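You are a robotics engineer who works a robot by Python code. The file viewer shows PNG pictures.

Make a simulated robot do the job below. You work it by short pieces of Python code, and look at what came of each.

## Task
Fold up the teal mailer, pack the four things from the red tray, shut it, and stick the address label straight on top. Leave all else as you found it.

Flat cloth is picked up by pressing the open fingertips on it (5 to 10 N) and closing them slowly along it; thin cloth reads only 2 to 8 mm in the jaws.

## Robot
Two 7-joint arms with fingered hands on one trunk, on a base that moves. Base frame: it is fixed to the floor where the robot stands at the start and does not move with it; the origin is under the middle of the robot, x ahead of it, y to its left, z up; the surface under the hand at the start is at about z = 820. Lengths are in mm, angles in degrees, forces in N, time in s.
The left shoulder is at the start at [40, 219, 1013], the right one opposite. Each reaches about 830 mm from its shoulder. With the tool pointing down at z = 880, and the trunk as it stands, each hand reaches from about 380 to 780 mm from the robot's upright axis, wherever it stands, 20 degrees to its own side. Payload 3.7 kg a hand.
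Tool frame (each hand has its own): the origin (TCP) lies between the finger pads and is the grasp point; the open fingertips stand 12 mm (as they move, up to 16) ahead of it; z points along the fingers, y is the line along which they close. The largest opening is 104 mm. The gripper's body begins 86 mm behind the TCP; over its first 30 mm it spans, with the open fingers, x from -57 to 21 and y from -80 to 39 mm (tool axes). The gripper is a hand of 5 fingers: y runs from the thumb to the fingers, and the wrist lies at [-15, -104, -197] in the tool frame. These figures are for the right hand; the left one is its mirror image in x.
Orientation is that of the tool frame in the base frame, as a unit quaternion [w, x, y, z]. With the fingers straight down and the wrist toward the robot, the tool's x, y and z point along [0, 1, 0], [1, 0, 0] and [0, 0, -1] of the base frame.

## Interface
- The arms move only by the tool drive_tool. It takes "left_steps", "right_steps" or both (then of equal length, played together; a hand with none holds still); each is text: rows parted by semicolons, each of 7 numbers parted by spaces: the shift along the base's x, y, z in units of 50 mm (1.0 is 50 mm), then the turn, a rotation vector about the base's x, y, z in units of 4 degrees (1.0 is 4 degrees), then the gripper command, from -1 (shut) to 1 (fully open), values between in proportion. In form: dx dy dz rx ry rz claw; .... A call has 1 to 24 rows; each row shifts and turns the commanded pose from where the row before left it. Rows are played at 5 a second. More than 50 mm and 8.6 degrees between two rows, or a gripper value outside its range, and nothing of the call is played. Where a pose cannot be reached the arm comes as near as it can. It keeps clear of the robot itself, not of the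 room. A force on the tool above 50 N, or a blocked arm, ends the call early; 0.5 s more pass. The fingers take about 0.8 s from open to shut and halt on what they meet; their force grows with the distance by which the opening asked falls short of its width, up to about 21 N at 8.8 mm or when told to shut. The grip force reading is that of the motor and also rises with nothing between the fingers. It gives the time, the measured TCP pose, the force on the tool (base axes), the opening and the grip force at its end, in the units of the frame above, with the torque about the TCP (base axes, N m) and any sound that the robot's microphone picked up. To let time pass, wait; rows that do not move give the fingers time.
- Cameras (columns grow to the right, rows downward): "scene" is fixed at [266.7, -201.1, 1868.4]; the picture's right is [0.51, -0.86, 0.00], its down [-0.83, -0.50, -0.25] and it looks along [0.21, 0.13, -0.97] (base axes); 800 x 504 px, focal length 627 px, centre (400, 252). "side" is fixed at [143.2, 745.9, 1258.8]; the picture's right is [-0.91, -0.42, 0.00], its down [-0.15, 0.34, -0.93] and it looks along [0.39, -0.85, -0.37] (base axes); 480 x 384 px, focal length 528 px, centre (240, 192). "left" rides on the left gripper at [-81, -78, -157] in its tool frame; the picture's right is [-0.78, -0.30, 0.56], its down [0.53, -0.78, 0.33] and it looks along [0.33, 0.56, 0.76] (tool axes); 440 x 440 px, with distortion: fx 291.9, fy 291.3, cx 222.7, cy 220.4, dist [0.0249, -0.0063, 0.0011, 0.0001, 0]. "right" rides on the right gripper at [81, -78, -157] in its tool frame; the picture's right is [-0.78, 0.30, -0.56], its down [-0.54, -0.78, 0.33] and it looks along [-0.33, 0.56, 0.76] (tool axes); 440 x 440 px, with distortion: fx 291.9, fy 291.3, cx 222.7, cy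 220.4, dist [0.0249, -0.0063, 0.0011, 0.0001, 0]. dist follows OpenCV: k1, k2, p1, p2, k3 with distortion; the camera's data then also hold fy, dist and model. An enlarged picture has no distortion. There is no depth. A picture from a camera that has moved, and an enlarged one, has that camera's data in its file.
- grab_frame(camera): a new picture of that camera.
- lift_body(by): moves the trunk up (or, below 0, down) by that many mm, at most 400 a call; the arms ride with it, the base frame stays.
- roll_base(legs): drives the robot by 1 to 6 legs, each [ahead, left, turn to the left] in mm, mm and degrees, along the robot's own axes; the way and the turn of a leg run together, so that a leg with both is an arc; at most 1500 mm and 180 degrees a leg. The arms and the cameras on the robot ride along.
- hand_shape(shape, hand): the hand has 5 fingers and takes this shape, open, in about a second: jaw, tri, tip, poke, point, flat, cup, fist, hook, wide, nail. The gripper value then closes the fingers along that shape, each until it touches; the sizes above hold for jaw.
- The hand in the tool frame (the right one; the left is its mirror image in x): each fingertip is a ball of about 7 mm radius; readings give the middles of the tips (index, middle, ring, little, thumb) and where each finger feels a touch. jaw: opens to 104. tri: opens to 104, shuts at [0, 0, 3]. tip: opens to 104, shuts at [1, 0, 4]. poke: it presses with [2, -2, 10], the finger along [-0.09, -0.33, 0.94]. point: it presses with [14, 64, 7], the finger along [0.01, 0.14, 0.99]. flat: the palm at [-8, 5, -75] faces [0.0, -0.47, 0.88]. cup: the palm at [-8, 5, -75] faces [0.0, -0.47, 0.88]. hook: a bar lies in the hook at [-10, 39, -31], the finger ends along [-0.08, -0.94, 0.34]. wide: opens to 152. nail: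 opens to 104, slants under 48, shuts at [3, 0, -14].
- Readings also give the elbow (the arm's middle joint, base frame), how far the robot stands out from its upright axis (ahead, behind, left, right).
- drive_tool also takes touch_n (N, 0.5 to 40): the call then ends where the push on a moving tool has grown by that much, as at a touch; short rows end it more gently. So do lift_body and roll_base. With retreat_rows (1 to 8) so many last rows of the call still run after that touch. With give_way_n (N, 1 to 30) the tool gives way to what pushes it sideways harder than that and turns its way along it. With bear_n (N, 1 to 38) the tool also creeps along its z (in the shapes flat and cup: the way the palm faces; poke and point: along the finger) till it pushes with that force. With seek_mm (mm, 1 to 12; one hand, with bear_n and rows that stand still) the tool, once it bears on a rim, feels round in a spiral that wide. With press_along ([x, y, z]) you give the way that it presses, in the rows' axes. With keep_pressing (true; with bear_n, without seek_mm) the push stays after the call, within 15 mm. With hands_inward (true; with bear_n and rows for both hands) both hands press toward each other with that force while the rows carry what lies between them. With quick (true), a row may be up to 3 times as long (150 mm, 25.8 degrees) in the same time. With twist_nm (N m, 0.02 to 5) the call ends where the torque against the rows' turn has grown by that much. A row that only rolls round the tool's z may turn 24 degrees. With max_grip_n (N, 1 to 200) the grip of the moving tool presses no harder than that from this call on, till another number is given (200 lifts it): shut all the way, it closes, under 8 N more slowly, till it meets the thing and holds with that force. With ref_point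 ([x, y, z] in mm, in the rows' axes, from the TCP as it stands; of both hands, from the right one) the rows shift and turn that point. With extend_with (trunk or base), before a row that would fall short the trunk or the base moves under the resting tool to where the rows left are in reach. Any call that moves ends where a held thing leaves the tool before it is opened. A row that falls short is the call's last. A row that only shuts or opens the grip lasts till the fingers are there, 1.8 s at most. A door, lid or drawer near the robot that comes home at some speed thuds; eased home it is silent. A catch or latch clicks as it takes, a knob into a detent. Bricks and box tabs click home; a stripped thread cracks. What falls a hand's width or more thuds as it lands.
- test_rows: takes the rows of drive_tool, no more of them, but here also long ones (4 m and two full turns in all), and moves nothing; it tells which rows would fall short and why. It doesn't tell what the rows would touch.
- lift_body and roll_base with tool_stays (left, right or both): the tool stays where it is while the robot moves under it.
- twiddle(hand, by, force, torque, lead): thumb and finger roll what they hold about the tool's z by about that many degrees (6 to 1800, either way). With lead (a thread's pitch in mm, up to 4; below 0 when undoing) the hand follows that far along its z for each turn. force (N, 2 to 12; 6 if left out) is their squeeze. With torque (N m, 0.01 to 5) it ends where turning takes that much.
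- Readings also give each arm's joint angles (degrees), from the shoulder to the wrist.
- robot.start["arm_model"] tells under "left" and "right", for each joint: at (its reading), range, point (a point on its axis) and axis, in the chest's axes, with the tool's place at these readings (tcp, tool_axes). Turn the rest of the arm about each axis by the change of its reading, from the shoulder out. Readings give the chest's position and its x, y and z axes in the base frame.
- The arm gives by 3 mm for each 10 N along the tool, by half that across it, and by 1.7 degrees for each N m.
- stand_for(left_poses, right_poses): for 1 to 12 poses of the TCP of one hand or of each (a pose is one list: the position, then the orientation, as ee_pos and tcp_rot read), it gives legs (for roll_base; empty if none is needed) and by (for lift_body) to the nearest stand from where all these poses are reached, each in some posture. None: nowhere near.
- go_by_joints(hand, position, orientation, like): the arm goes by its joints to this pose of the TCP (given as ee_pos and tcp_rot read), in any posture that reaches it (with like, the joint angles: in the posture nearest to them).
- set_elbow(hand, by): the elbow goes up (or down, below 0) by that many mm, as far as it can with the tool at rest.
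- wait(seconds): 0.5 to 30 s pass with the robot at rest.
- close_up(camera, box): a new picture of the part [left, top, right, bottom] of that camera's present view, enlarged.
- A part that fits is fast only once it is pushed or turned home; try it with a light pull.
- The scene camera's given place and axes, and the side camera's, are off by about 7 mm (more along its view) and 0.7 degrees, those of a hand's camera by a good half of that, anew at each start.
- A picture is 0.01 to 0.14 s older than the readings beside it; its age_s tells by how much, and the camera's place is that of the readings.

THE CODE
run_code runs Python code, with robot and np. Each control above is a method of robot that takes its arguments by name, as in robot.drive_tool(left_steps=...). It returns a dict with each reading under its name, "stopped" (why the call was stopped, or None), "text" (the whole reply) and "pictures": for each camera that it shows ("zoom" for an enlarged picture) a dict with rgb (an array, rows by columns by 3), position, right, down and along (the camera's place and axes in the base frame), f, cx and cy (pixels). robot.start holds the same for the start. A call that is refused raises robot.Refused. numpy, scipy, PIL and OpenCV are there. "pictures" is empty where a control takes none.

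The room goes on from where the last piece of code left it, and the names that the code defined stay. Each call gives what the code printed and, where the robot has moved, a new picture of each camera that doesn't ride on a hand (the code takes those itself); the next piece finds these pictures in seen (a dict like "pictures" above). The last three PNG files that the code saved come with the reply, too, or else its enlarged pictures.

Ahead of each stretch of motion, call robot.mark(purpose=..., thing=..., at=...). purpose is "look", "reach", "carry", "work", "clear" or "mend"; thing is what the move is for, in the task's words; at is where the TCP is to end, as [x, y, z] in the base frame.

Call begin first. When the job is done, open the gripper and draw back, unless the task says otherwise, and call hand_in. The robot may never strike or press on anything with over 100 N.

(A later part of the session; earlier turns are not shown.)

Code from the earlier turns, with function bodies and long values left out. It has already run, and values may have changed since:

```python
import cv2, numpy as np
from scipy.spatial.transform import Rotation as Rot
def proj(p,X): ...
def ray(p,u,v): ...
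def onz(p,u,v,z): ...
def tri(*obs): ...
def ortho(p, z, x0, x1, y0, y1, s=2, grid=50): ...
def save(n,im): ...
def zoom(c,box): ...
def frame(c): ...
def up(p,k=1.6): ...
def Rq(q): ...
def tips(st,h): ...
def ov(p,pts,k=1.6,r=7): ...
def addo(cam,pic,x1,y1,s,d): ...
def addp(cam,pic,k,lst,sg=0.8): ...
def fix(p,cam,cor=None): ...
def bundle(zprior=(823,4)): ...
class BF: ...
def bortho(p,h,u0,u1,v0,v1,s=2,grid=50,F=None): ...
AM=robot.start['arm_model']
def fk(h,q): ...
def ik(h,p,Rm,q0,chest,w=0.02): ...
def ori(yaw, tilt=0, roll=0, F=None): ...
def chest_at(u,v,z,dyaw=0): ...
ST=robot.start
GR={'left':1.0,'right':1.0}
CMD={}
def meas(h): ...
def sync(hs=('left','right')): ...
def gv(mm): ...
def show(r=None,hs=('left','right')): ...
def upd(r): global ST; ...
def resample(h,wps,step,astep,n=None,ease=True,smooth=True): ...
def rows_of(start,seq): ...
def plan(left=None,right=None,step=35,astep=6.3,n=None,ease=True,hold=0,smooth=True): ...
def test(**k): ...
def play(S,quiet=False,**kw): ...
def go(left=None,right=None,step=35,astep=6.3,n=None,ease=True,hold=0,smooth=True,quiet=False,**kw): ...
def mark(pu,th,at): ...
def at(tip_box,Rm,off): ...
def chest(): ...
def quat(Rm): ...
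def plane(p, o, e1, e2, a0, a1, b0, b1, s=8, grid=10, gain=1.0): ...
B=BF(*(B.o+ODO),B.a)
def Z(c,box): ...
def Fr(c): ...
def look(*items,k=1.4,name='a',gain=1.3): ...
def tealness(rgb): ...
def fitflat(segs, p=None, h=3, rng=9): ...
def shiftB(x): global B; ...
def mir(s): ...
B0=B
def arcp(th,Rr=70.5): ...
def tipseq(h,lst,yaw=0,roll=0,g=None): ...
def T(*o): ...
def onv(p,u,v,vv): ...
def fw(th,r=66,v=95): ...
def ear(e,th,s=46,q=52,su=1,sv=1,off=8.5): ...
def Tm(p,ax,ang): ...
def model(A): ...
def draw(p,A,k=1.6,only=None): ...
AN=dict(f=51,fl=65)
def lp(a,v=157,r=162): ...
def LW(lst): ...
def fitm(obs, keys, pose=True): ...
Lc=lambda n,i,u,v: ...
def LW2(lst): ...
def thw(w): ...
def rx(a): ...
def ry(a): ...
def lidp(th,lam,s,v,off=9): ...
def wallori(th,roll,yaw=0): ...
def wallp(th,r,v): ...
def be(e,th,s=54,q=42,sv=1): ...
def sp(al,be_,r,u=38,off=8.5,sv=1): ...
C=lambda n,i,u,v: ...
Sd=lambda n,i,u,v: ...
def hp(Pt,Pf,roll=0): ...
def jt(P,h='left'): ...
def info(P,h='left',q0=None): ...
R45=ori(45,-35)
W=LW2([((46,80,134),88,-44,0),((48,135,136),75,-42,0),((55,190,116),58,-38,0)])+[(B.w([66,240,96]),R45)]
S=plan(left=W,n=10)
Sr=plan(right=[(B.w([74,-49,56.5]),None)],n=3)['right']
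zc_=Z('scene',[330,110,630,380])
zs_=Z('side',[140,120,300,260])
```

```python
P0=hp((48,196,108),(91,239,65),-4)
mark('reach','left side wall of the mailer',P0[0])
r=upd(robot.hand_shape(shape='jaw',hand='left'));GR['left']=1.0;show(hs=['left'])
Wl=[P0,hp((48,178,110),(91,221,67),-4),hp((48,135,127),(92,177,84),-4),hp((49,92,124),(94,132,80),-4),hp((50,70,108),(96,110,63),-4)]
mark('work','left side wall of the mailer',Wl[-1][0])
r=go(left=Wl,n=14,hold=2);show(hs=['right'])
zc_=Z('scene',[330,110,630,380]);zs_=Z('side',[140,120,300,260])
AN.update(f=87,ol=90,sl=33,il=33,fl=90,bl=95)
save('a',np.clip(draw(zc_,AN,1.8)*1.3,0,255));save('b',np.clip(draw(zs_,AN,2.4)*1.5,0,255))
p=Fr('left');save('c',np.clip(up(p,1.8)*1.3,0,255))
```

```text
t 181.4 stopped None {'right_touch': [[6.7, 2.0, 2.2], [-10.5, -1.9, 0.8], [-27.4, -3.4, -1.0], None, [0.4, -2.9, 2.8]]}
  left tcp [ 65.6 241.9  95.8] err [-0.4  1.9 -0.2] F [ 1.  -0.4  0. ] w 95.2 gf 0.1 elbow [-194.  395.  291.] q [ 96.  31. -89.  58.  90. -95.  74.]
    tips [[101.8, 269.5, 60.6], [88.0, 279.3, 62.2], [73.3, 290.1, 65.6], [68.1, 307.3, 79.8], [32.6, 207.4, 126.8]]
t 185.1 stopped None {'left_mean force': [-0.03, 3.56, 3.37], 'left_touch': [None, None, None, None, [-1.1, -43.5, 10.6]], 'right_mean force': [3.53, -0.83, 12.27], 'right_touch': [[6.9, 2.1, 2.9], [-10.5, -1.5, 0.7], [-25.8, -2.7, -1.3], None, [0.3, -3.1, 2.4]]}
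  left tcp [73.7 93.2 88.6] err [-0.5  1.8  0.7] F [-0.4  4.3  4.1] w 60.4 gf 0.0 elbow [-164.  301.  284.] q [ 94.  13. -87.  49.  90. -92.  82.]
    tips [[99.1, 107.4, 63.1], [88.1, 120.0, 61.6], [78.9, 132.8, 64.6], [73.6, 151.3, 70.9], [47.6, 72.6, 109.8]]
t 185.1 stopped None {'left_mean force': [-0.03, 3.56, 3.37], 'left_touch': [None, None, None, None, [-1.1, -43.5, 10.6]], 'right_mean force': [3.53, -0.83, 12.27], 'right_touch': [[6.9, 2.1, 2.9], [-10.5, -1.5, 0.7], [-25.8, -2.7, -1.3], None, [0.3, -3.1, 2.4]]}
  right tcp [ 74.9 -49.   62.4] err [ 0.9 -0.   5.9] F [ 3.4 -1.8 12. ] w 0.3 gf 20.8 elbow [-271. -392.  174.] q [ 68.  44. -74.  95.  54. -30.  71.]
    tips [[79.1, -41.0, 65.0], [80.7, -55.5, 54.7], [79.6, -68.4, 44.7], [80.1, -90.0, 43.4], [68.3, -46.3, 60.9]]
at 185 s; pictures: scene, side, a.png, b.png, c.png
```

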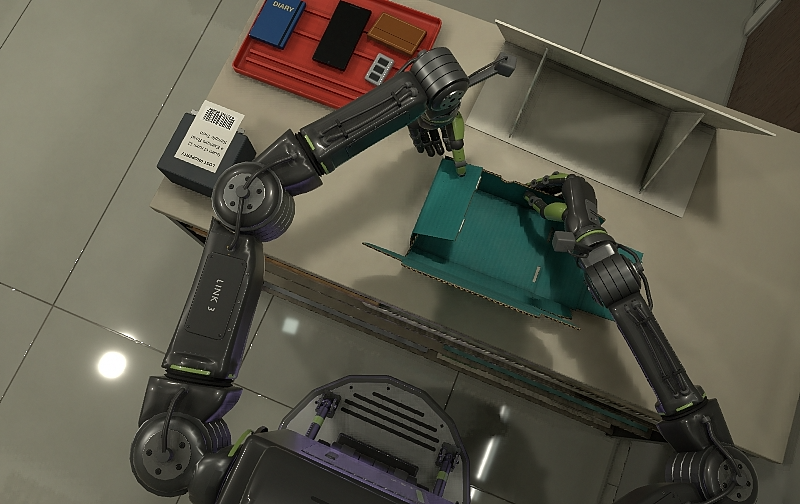

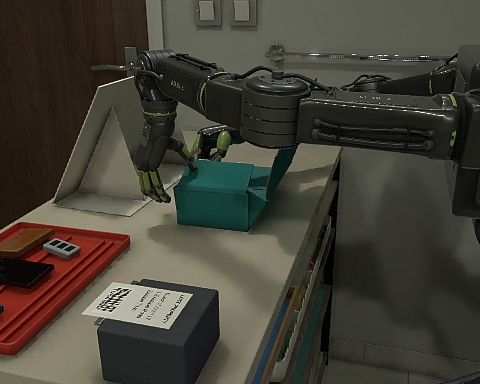

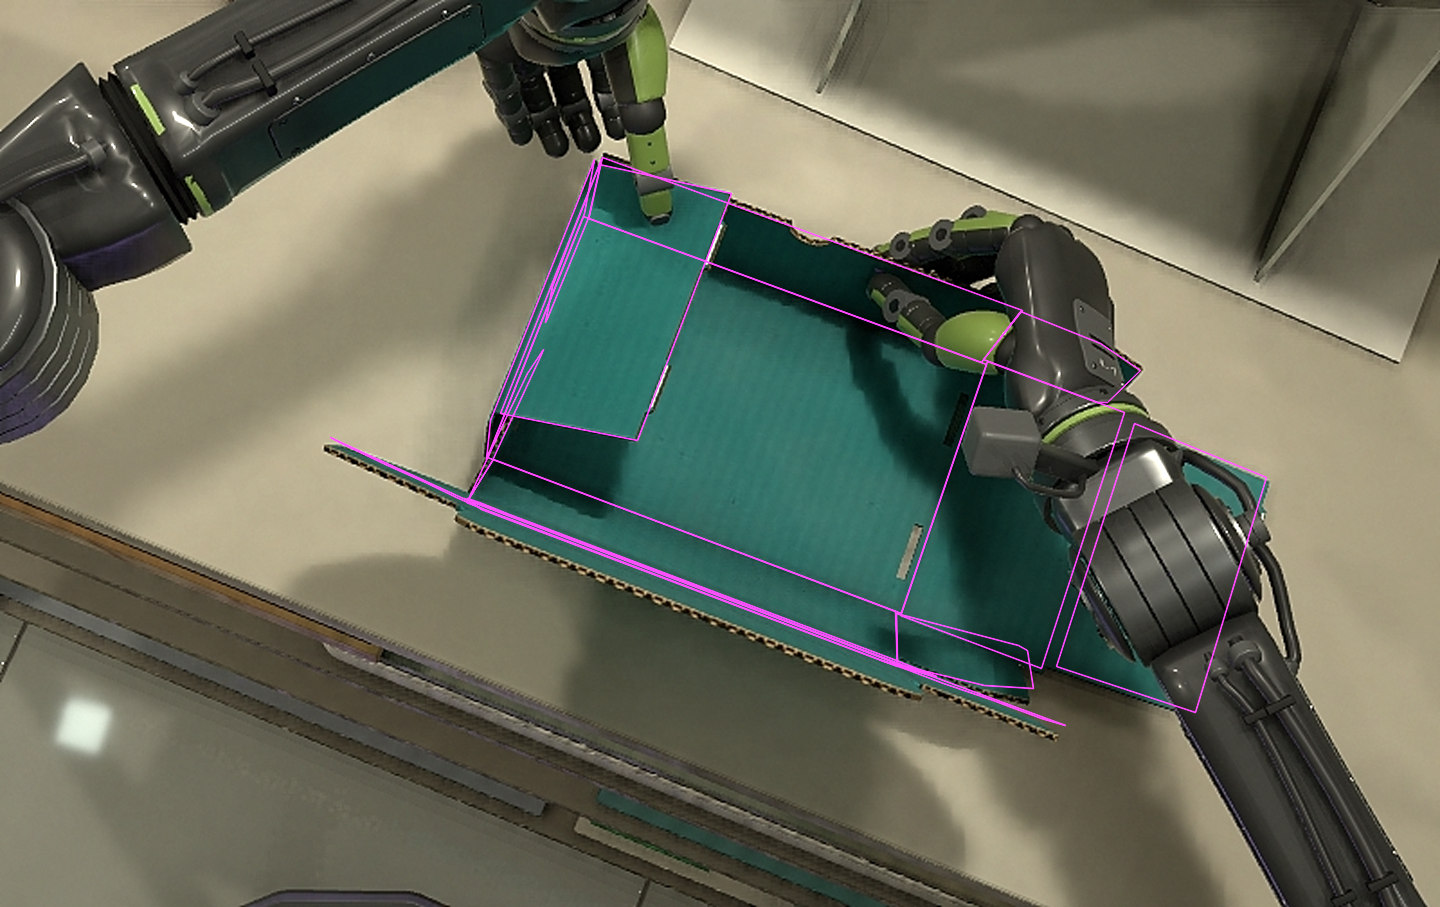

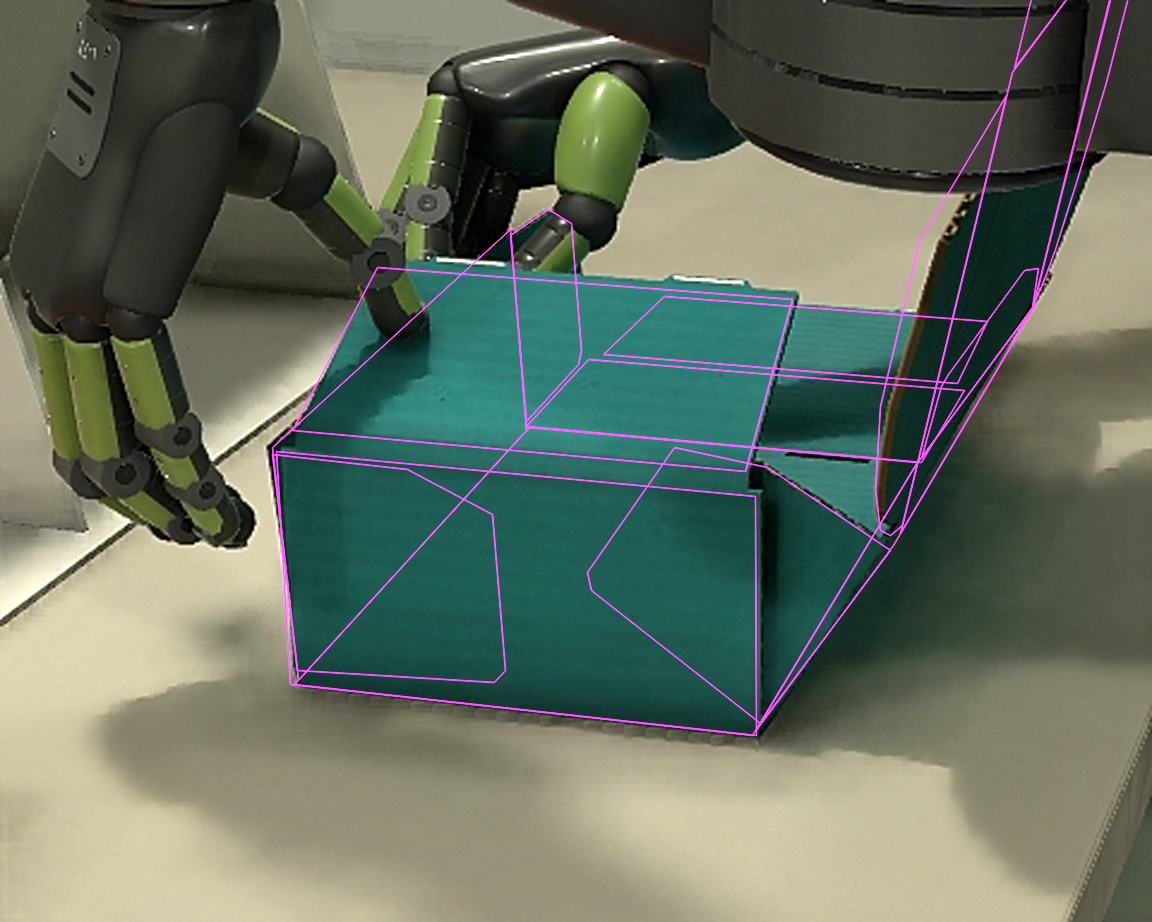

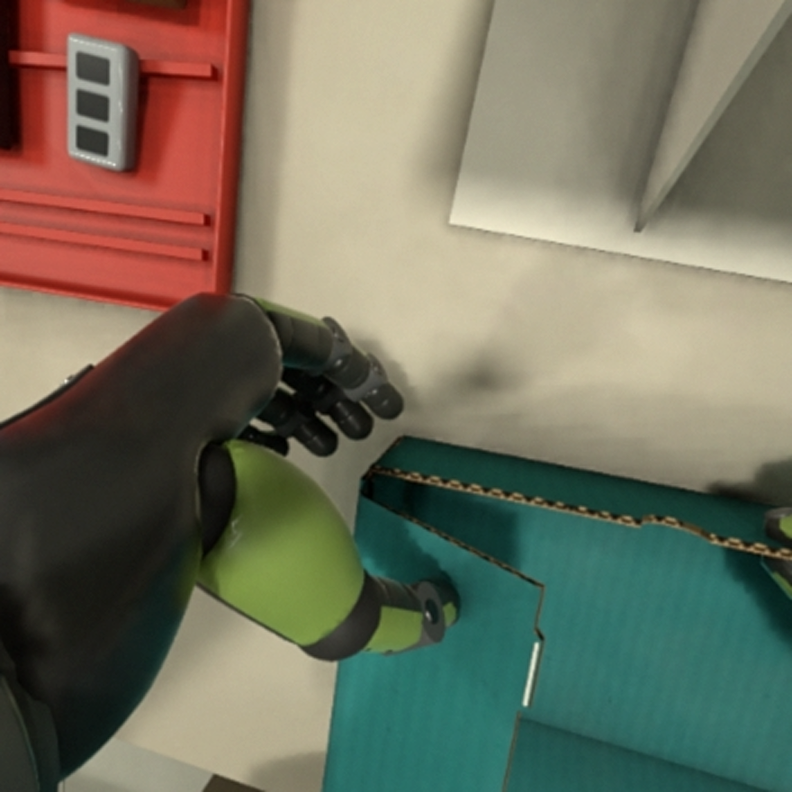

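```python
Pw=hp((49,71,105),(89,100.5,62),-4)
mark('work','front left corner of the mailer',Pw[0])
r=go(left=[Pw],n=4,hold=3);show(hs=['right'])
zc_=Z('scene',[380,120,500,220]);zs_=Z('side',[140,140,240,230])
save('a',np.clip(draw(zc_,AN,1.4)*1.3,0,255));save('b',np.clip(draw(zs_,AN,2)*1.5,0,255))
p=Fr('left');save('c',np.clip(up(p,1.8)*1.3,0,255))
```

```text
t 186.8 stopped None {'left_mean force': [1.49, 3.54, 4.78], 'left_touch': [None, None, None, None, [-3.0, -36.8, 11.1]], 'right_mean force': [2.13, -1.21, 12.09], 'right_touch': [[7.2, 0.7, 2.8], [-10.6, -1.6, 1.0], [-26.1, -2.5, -0.5], None, [0.3, -2.4, 2.4]]}
  left tcp [70.5 86.8 87.5] err [ 0.  -0.3  1.7] F [2.1 3.1 4.6] w 53.0 gf 0.1 elbow [-163.  287.  279.] q [ 93.  10. -86.  42.  93. -94.  73.]
    tips [[92.7, 94.1, 63.8], [81.7, 109.8, 62.2], [73.7, 122.9, 64.4], [70.2, 141.4, 71.7], [46.9, 69.6, 107.8]]
t 186.8 stopped None {'left_mean force': [1.49, 3.54, 4.78], 'left_touch': [None, None, None, None, [-3.0, -36.8, 11.1]], 'right_mean force': [2.13, -1.21, 12.09], 'right_touch': [[7.2, 0.7, 2.8], [-10.6, -1.6, 1.0], [-26.1, -2.5, -0.5], None, [0.3, -2.4, 2.4]]}
  right tcp [ 74.6 -49.4  61.6] err [ 0.6 -0.4  5.1] F [ 2.3 -1.2 12.9] w 0.3 gf 20.9 elbow [-272. -394.  173.] q [ 68.  44. -74.  95.  54. -31.  71.]
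    tips [[78.8, -41.4, 64.2], [80.5, -55.9, 53.9], [79.3, -68.8, 43.9], [79.8, -90.4, 42.6], [68.1, -46.6, 60.1]]
at 187 s; pictures: scene, side, a.png, b.png, c.png
```

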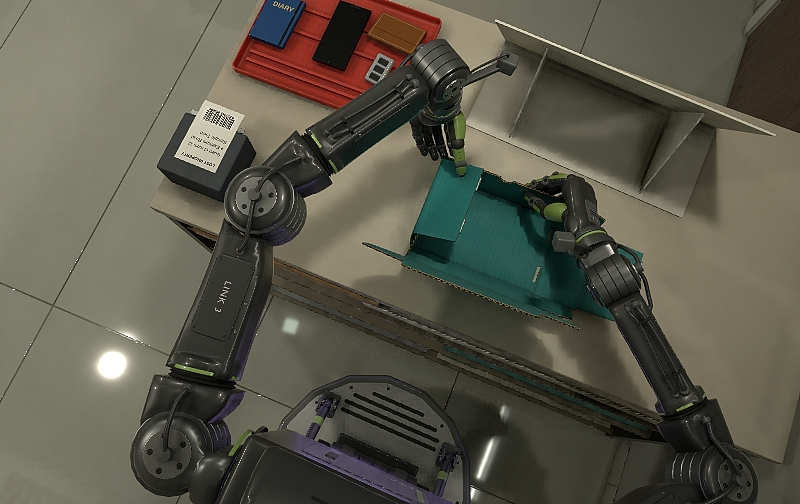

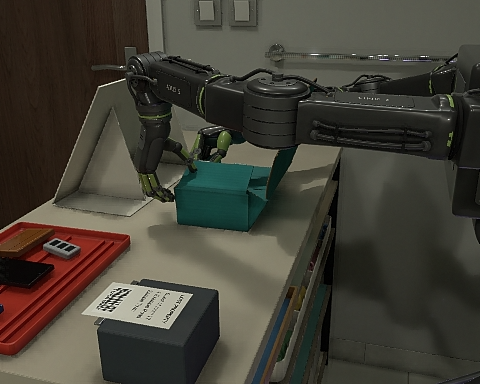

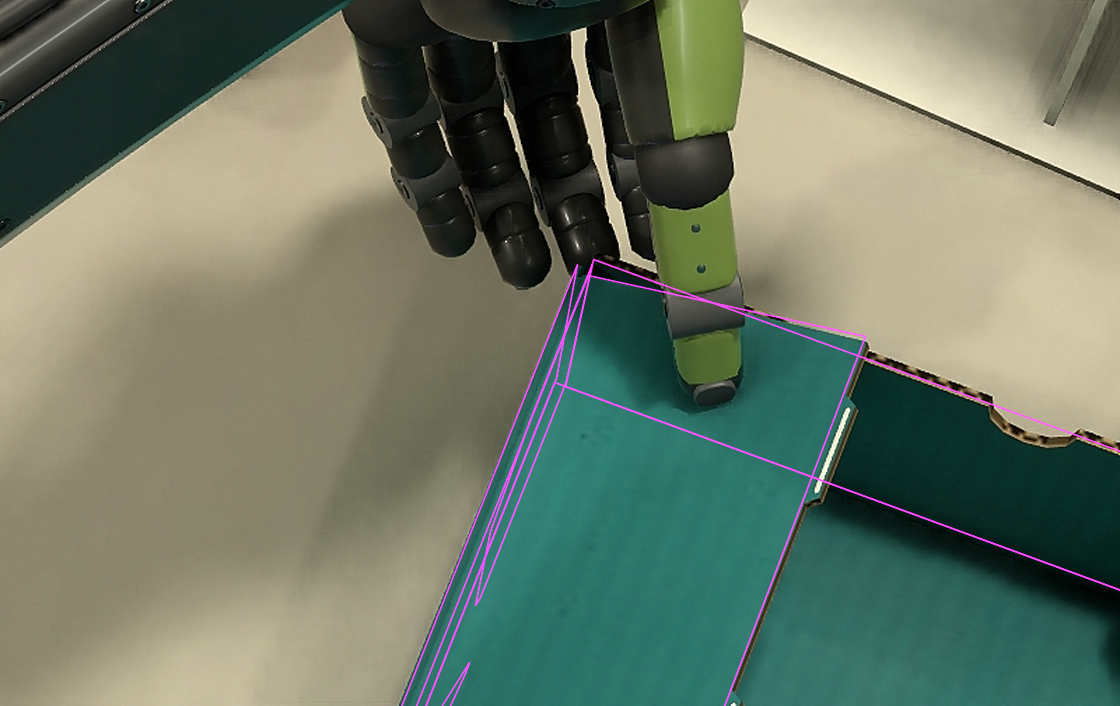

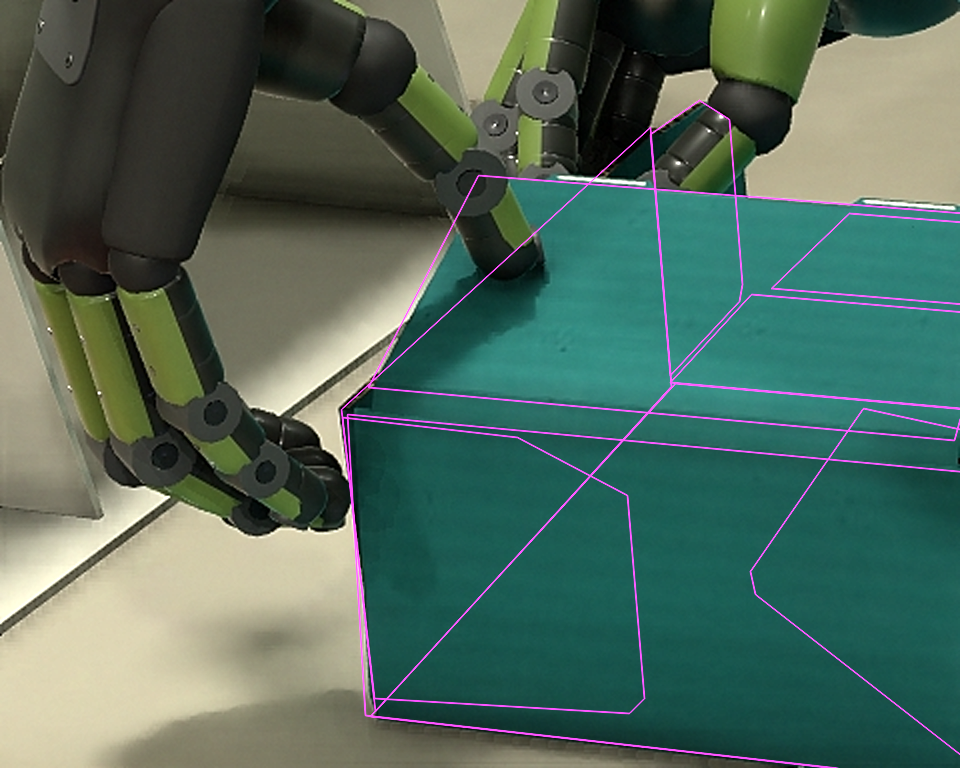

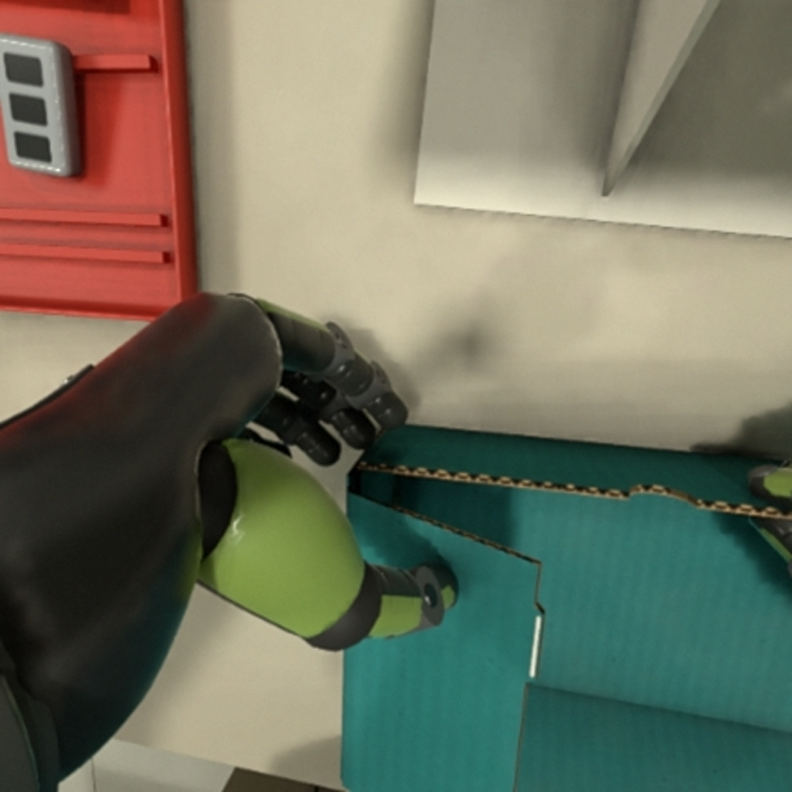

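```python
def dtips(im,p,k,h='left'):
    for X in tips(ST,h):
        c=proj(p,X)[0]*k;d=(X-p['position'])@p['along'];cv2.circle(im,tuple(int(round(x)) for x in c),int(7*p['f']/d*k),(255,255,0),1,cv2.LINE_AA)
    return im
pl=Z('left',[130,180,290,340])
save('a',dtips(np.clip(draw(zc_,AN,1.4,only=['f','ol'])*1.5,0,255).astype(np.uint8),zc_,1.4));save('b',dtips(np.clip(draw(zs_,AN,2,only=['f','ol'])*1.8,0,255).astype(np.uint8),zs_,2))
save('c',dtips(np.clip(draw(pl,AN,2,only=['f','ol'])*1.6,0,255).astype(np.uint8),pl,2))
```

```text
at 187 s; pictures: a.png, b.png, c.png
```

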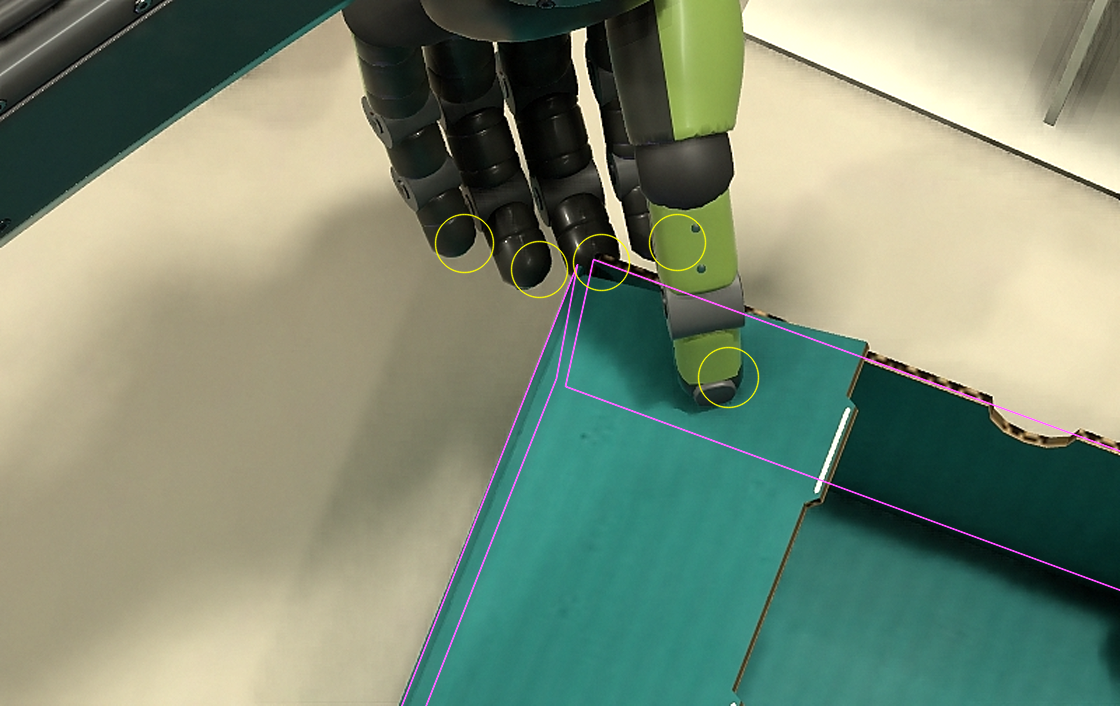

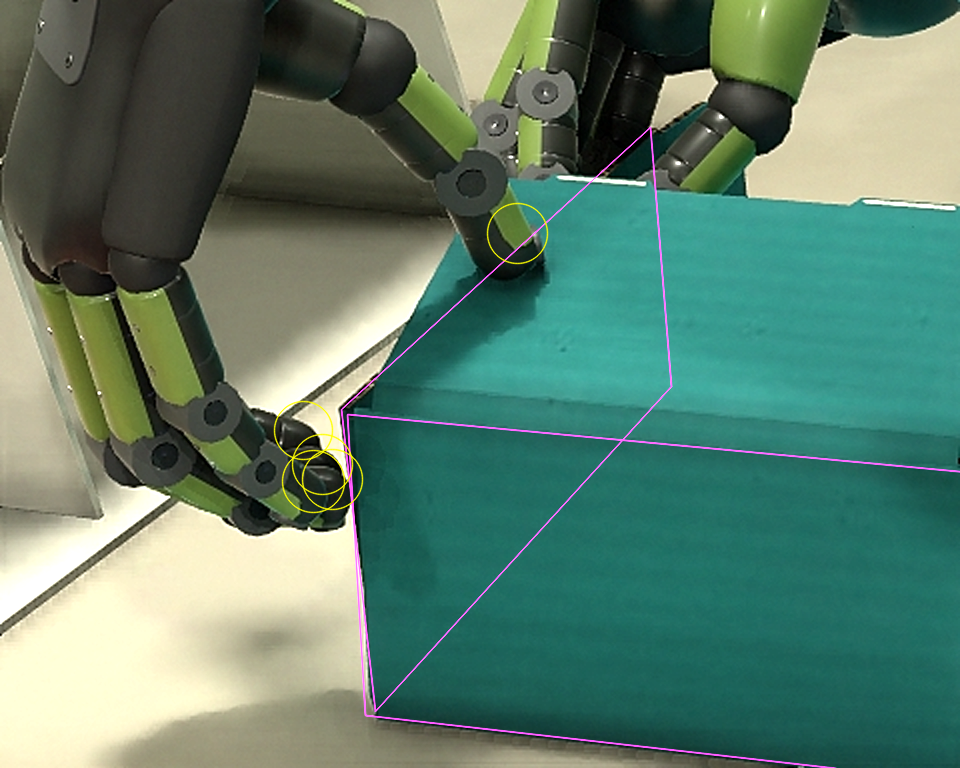

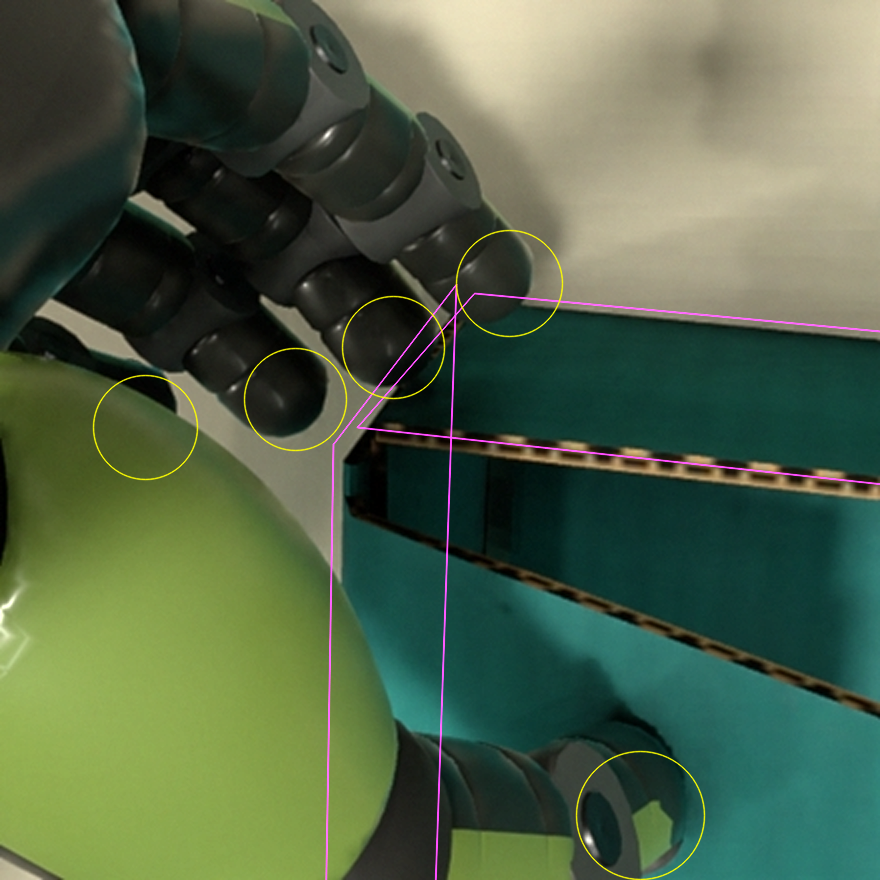

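```python
Pw=hp((50,72,104.5),(87,94,65),-8);info(Pw)
r=go(left=[Pw],n=3,hold=2);show(hs=['right'])
zc_=Z('scene',[380,120,500,220]);pl=Z('left',[130,180,290,340])
save('a',dtips(np.clip(draw(zc_,AN,1.4,only=['f','ol'])*1.5,0,255).astype(np.uint8),zc_,1.4))
save('c',dtips(np.clip(draw(pl,AN,2,only=['f','ol'])*1.6,0,255).astype(np.uint8),pl,2))
print(AM['right']['range'],B.l(chest()[0]))
```

```text
w 44 [[90, 89, 65], [80, 102, 63], [73, 118, 64], [71, 137, 74], [50, 72, 105], [95, 148, 299], [147, 62, 263]] q [92, 11, -84, 42, 94, -92, 69] e 0.0 elb [-162.  289.  274.]
t 188.3 stopped None {'left_mean force': [1.32, 3.42, 5.9], 'left_touch': [None, [15.6, 29.2, 11.6], [23.9, 27.7, 8.1], None, [-2.1, -32.0, 10.2]], 'right_mean force': [1.62, -1.51, 12.45], 'right_touch': [[6.8, 1.0, 3.0], [-9.2, -0.9, 0.9], [-26.4, -3.9, -0.9], None, [0.2, -3.2, 3.4]]}
  left tcp [72.2 86.5 88.3] err [2.2 2.1 1.4] F [2.8 2.9 5.6] w 45.0 gf 1.7 elbow [-161.  290.  277.] q [ 92.  11. -84.  42.  94. -92.  70.]
    tips [[92.6, 90.6, 66.4], [83.8, 104.9, 62.9], [72.7, 119.0, 67.1], [70.7, 137.1, 73.5], [50.4, 73.9, 106.3]]
t 188.3 stopped None {'left_mean force': [1.32, 3.42, 5.9], 'left_touch': [None, [15.6, 29.2, 11.6], [23.9, 27.7, 8.1], None, [-2.1, -32.0, 10.2]], 'right_mean force': [1.62, -1.51, 12.45], 'right_touch': [[6.8, 1.0, 3.0], [-9.2, -0.9, 0.9], [-26.4, -3.9, -0.9], None, [0.2, -3.2, 3.4]]}
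  right tcp [ 74.2 -49.5  61.6] err [ 0.2 -0.5  5.1] F [ 2.3 -1.5 12.3] w 0.0 gf 21.2 elbow [-272. -394.  173.] q [ 68.  44. -74.  95.  54. -30.  71.]
    tips [[77.6, -41.5, 63.7], [80.1, -56.0, 53.8], [79.0, -68.8, 43.8], [79.5, -90.5, 42.4], [66.7, -47.5, 59.8]]
[[-66.0, 170.0], [-23.0, 147.0], [-147.0, 147.0], [2.0, 144.0], [-164.0, 164.0], [-115.0, 115.0], [-172.0, 172.0]] [-523.6   39.5  261.8]
at 188 s; pictures: scene, side, a.png, c.png
```

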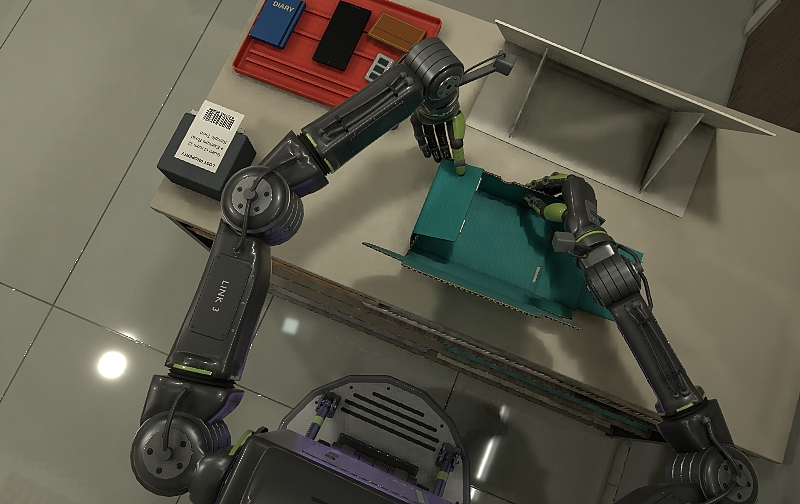

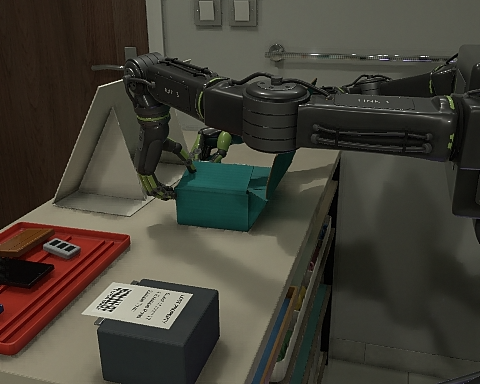

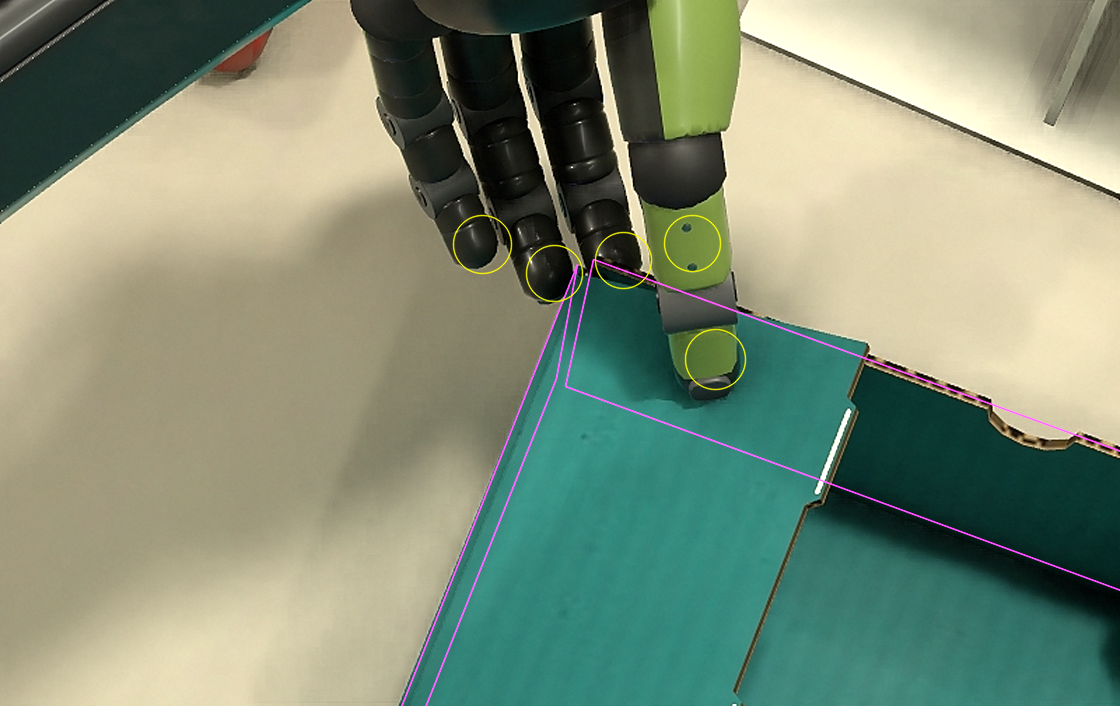

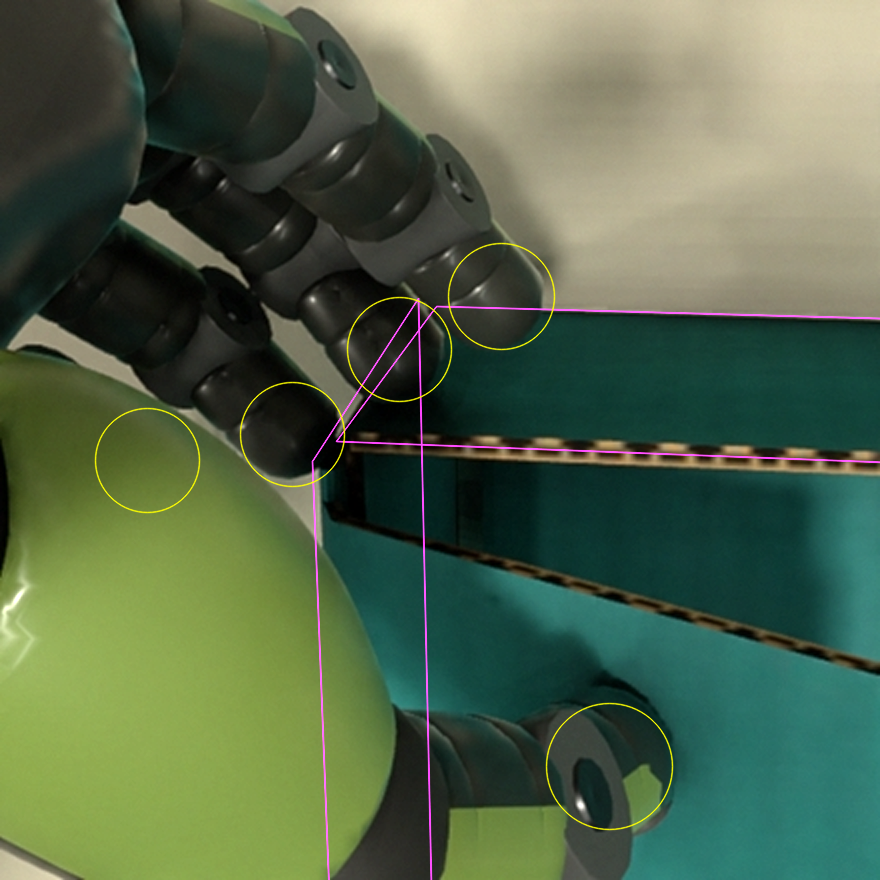

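```python
Rr=CMD['right'][1]
q=np.array(ST['right_joint angles'])
for c,Rm in [((70,-90,100),Rr),((0,-215,105),Rr),((-150,-215,90),wallori(105,42,15)),((-175,-100,65),wallori(108,42,15)),((-165,60,55),wallori(110,42,15)),((-120,70,50),wallori(112,42,10)),((-88,70,58),wallori(115,42,5))]:
    q=info((B.w(c),Rm,0),'right',q)
print('shoulder',B.l(fk('right',q)[2][1]@chest()[1].T+chest()[0]))
```

```text
w 0 [[77, -83, 103], [79, -96, 91], [81, -111, 83], [79, -132, 84], [64, -88, 97], [-60, -231, 214], [-39, -134, 254]] q [72, 50, -73, 97, 67, -33, 62] e 0.0 elb [-287. -417.  199.]
w 0 [[7, -208, 108], [9, -221, 96], [11, -236, 88], [9, -257, 89], [-6, -213, 102], [-130, -356, 219], [-109, -259, 259]] q [65, 73, -68, 105, 95, -29, 34] e 0.0 elb [-396. -482.  222.]
w 0 [[-146, -207, 93], [-139, -218, 82], [-133, -232, 74], [-128, -253, 75], [-156, -215, 86], [-244, -388, 195], [-254, -289, 235]] q [70, 95, -85, 123, 144, -25, -23] e 0.0 elb [-507. -499.  267.]
w 0 [[-171, -92, 69], [-164, -103, 57], [-157, -116, 50], [-152, -137, 50], [-181, -100, 61], [-274, -275, 163], [-286, -176, 203]] q [32, 83, -55, 138, 55, -13, 58] e 0.2 elb [-460. -495.  221.]
w 0 [[-161, 68, 59], [-154, 57, 48], [-146, 44, 40], [-142, 23, 41], [-171, 60, 51], [-267, -115, 148], [-281, -17, 189]] q [31, 40, -55, 138, 21, -49, 73] e 0.0 elb [-358. -378.   51.]
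w 0 [[-115, 78, 54], [-109, 66, 43], [-102, 52, 36], [-100, 31, 36], [-126, 71, 46], [-240, -96, 137], [-246, 2, 179]] q [31, 34, -55, 131, 16, -49, 74] e 0.0 elb [-346. -351.   36.]
w 0 [[-83, 77, 62], [-77, 65, 52], [-71, 51, 45], [-71, 29, 45], [-94, 71, 53], [-227, -86, 138], [-226, 13, 180]] q [31, 31, -53, 127, 10, -50, 75] e 0.0 elb [-340. -334.   28.]
shoulder [-490.7 -181.2  262.2]
at 188 s; pictures: none, as the robot has not moved
```

```python
Rb=wallori(108,48,12)
Wr=[(B.w([73,-50,66]),Rr,22),(B.w([72,-66,100]),Rr,30),(B.w([52,-130,120]),Rr,30),(B.w([-15,-212,116]),Rr,15),(B.w([-115,-228,100]),wallori(103,44,8),0),(B.w([-168,-180,80]),Rb,0),(B.w([-170,-70,65]),Rb,0),(B.w([-158,55,56]),Rb,0)]
r=test(right=Wr,step=36)
```

```text
23 rows: every row is in reach
right fingertips at the last pose, as now bent (base frame): [[435.0, -148.0, 876.0], [444.0, -160.0, 864.0], [448.0, -171.0, 853.0], [458.0, -189.0, 851.0], [428.0, -157.0, 869.0]]
at 188 s; pictures: scene, side
```

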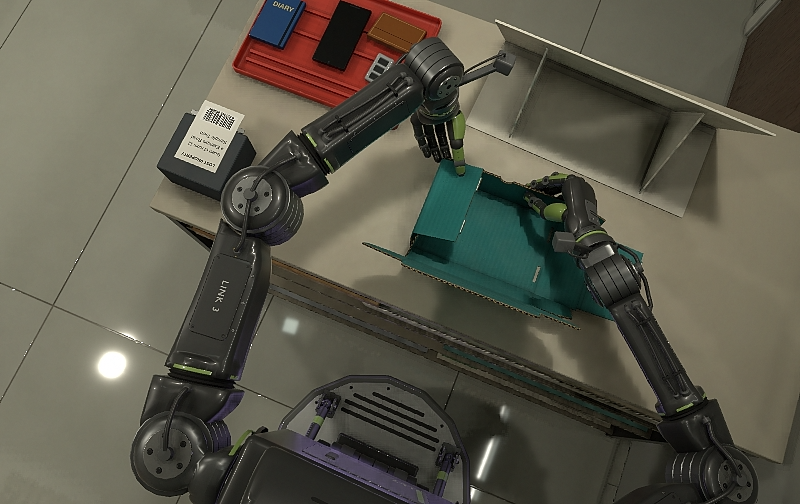

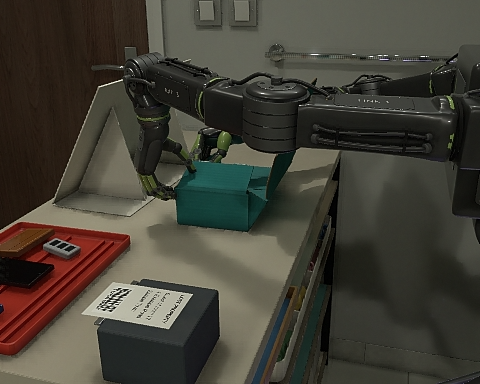

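```python
mark('clear','front wall of the mailer',Wr[1][0])
r=go(right=[(B.w([73.5,-49.5,62.5]),Rr,24)],n=3,ease=False,quiet=True)
r=go(right=Wr[1:2],n=3,ease=False);show(hs=['left'])
zc_=Z('scene',[330,110,630,380]);zs_=Z('side',[140,120,300,260])
save('a',np.clip(draw(zc_,AN,1.8)*1.3,0,255));save('b',np.clip(draw(zs_,AN,2.4)*1.5,0,255))
```

```text
t 191.2 stopped None {'left_touch': [None, [14.9, 30.2, 11.1], [23.0, 26.1, 8.6], None, [-1.6, -29.9, 9.1]]}
  right tcp [ 73.4 -64.7  96.8] err [ 1.4  1.3 -3.2] F [-0.2  0.2  0.2] w 31.2 gf 0.0 elbow [-276. -406.  194.] q [ 72.  47. -73.  97.  61. -34.  68.]
    tips [[95.0, -58.9, 101.6], [96.2, -71.7, 90.2], [97.8, -85.1, 82.1], [99.5, -104.2, 81.9], [52.0, -62.1, 91.4]]
t 191.2 stopped None {'left_touch': [None, [14.9, 30.2, 11.1], [23.0, 26.1, 8.6], None, [-1.6, -29.9, 9.1]]}
  left tcp [70.7 85.2 87.9] err [0.7 0.8 1. ] F [ 0.8 -0.2  4.2] w 44.6 gf 2.2 elbow [-164.  293.  274.] q [ 92.  11. -84.  43.  94. -92.  70.]
    tips [[90.6, 90.3, 65.8], [82.3, 103.7, 62.6], [71.0, 116.6, 67.3], [69.3, 135.9, 73.2], [49.4, 72.4, 106.8]]
at 191 s; pictures: scene, side, a.png, b.png
```

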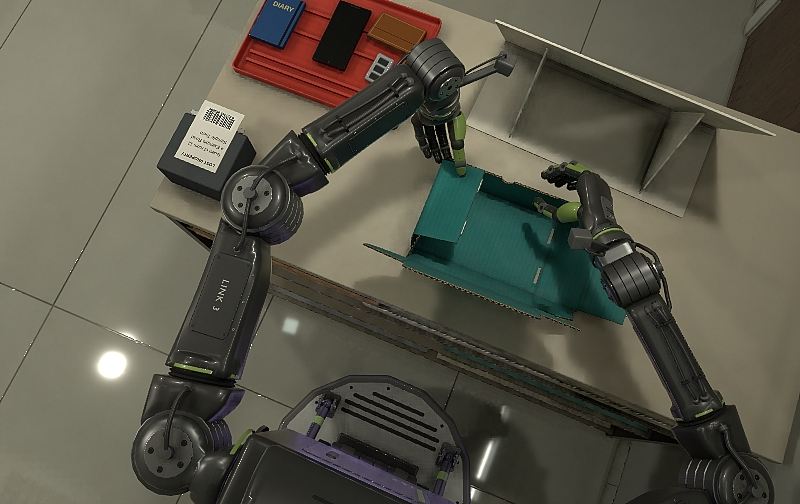

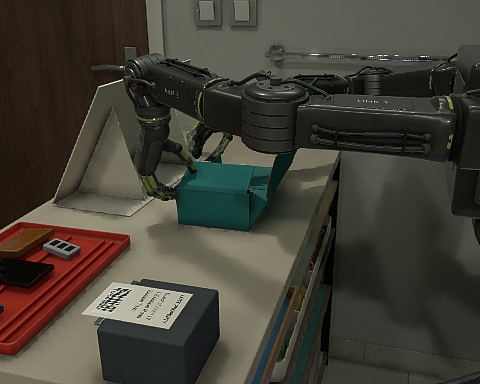

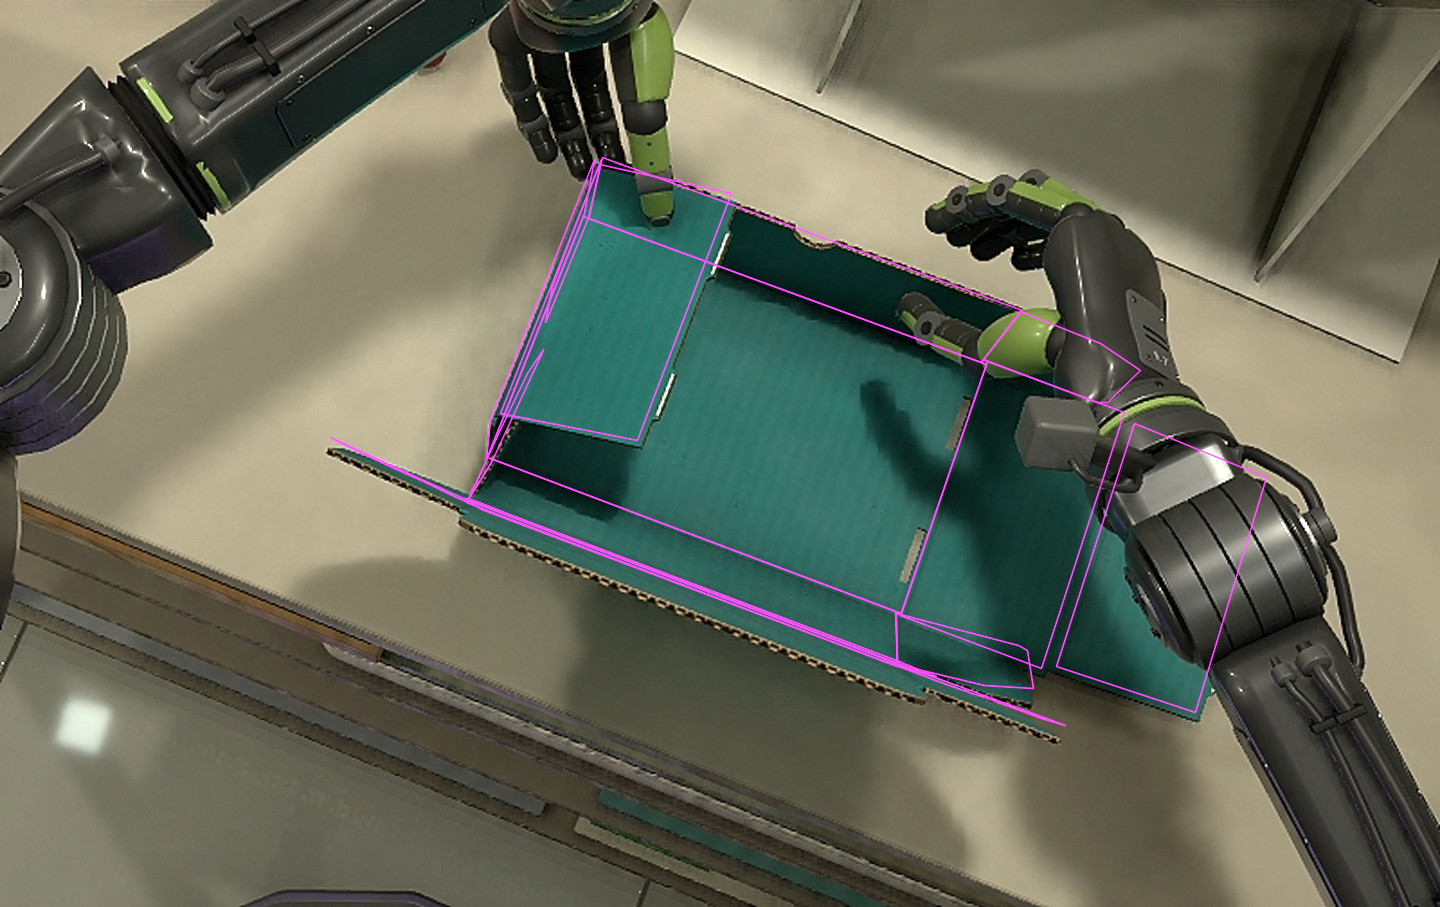

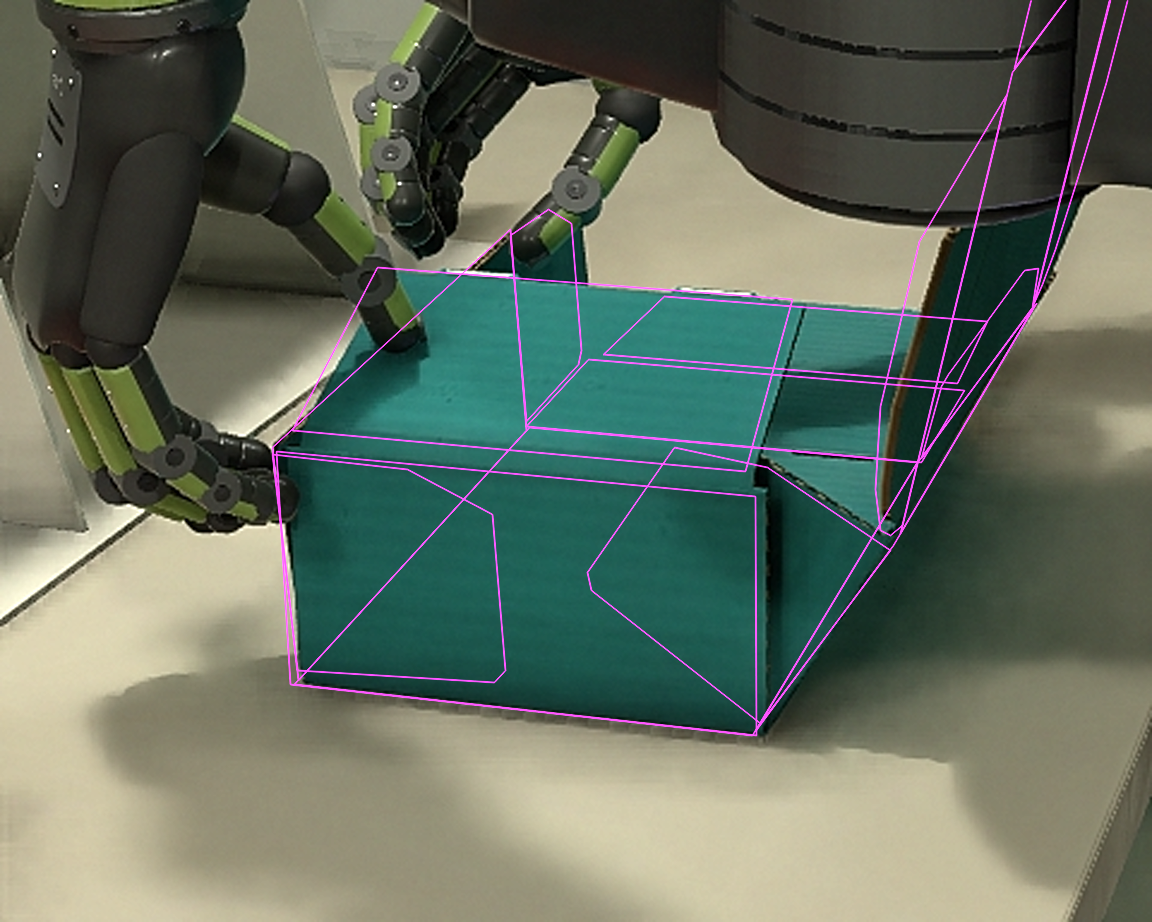

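```python
shiftB([-1.5,-3,0])
mark('reach','back wall of the mailer',Wr[-1][0])
r=go(right=Wr[2:],step=36)
Wp=[(B.w([-135,68,52]),wallori(110,48,10),0),(B.w([-112,72,56]),wallori(112,46,8),0)]
mark('work','back wall of the mailer',Wp[-1][0])
r=go(right=Wp,n=6,hold=2);show(hs=['left'])
zc_=Z('scene',[330,110,630,380]);zs_=Z('side',[140,120,300,260])
AN.update(b=82,lid=25,f=88)
save('a',np.clip(draw(zc_,AN,1.8)*1.3,0,255));save('b',np.clip(draw(zs_,AN,2.4)*1.5,0,255))
```

```text
t 193.0 stopped stopped in row 7 (right hand): the arm was blocked; the commanded pose is now the measured one {'left_touch': [None, [14.3, 29.1, 11.0], None, None, [-0.8, -28.5, 9.2]]}
  right tcp [  23.7 -171.4  117.1] err [0. 0. 0.] F [ 0.5  0.9 -0.1] w 15.8 gf 11.6 elbow [-359. -462.  221.] q [ 72.  67. -73. 105.  85. -30.  47.]
    tips [[33.4, -165.3, 121.5], [38.7, -177.9, 110.1], [41.0, -191.0, 101.1], [42.6, -211.0, 101.2], [17.5, -170.1, 117.6]]
Traceback (most recent call last):
  File "code85", line 6, in <module>
    r=go(right=Wp,n=6,hold=2);show(hs=['left'])
  File "code11", line 59, in go
    return play(plan(left,right,step,astep,n,ease,hold,smooth),quiet,**kw)
  File "code11", line 50, in play
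    r=upd(robot.drive_tool(**{h+'_steps':';'.join(rows_of(CMD[h],s[i:i+m])) for h,s in S.items()},**kw))
          ~~~~~~~~~~~~~~~~^^^^^^^^^^^^^^^^^^^^^^^^^^^^^^^^^^^^^^^^^^^^^^^^^^^^^^^^^^^^^^^^^^^^^^^^^^^^^
Refused: row 1 steps farther than a row can; nothing moved
at 193 s; pictures: scene, side
```

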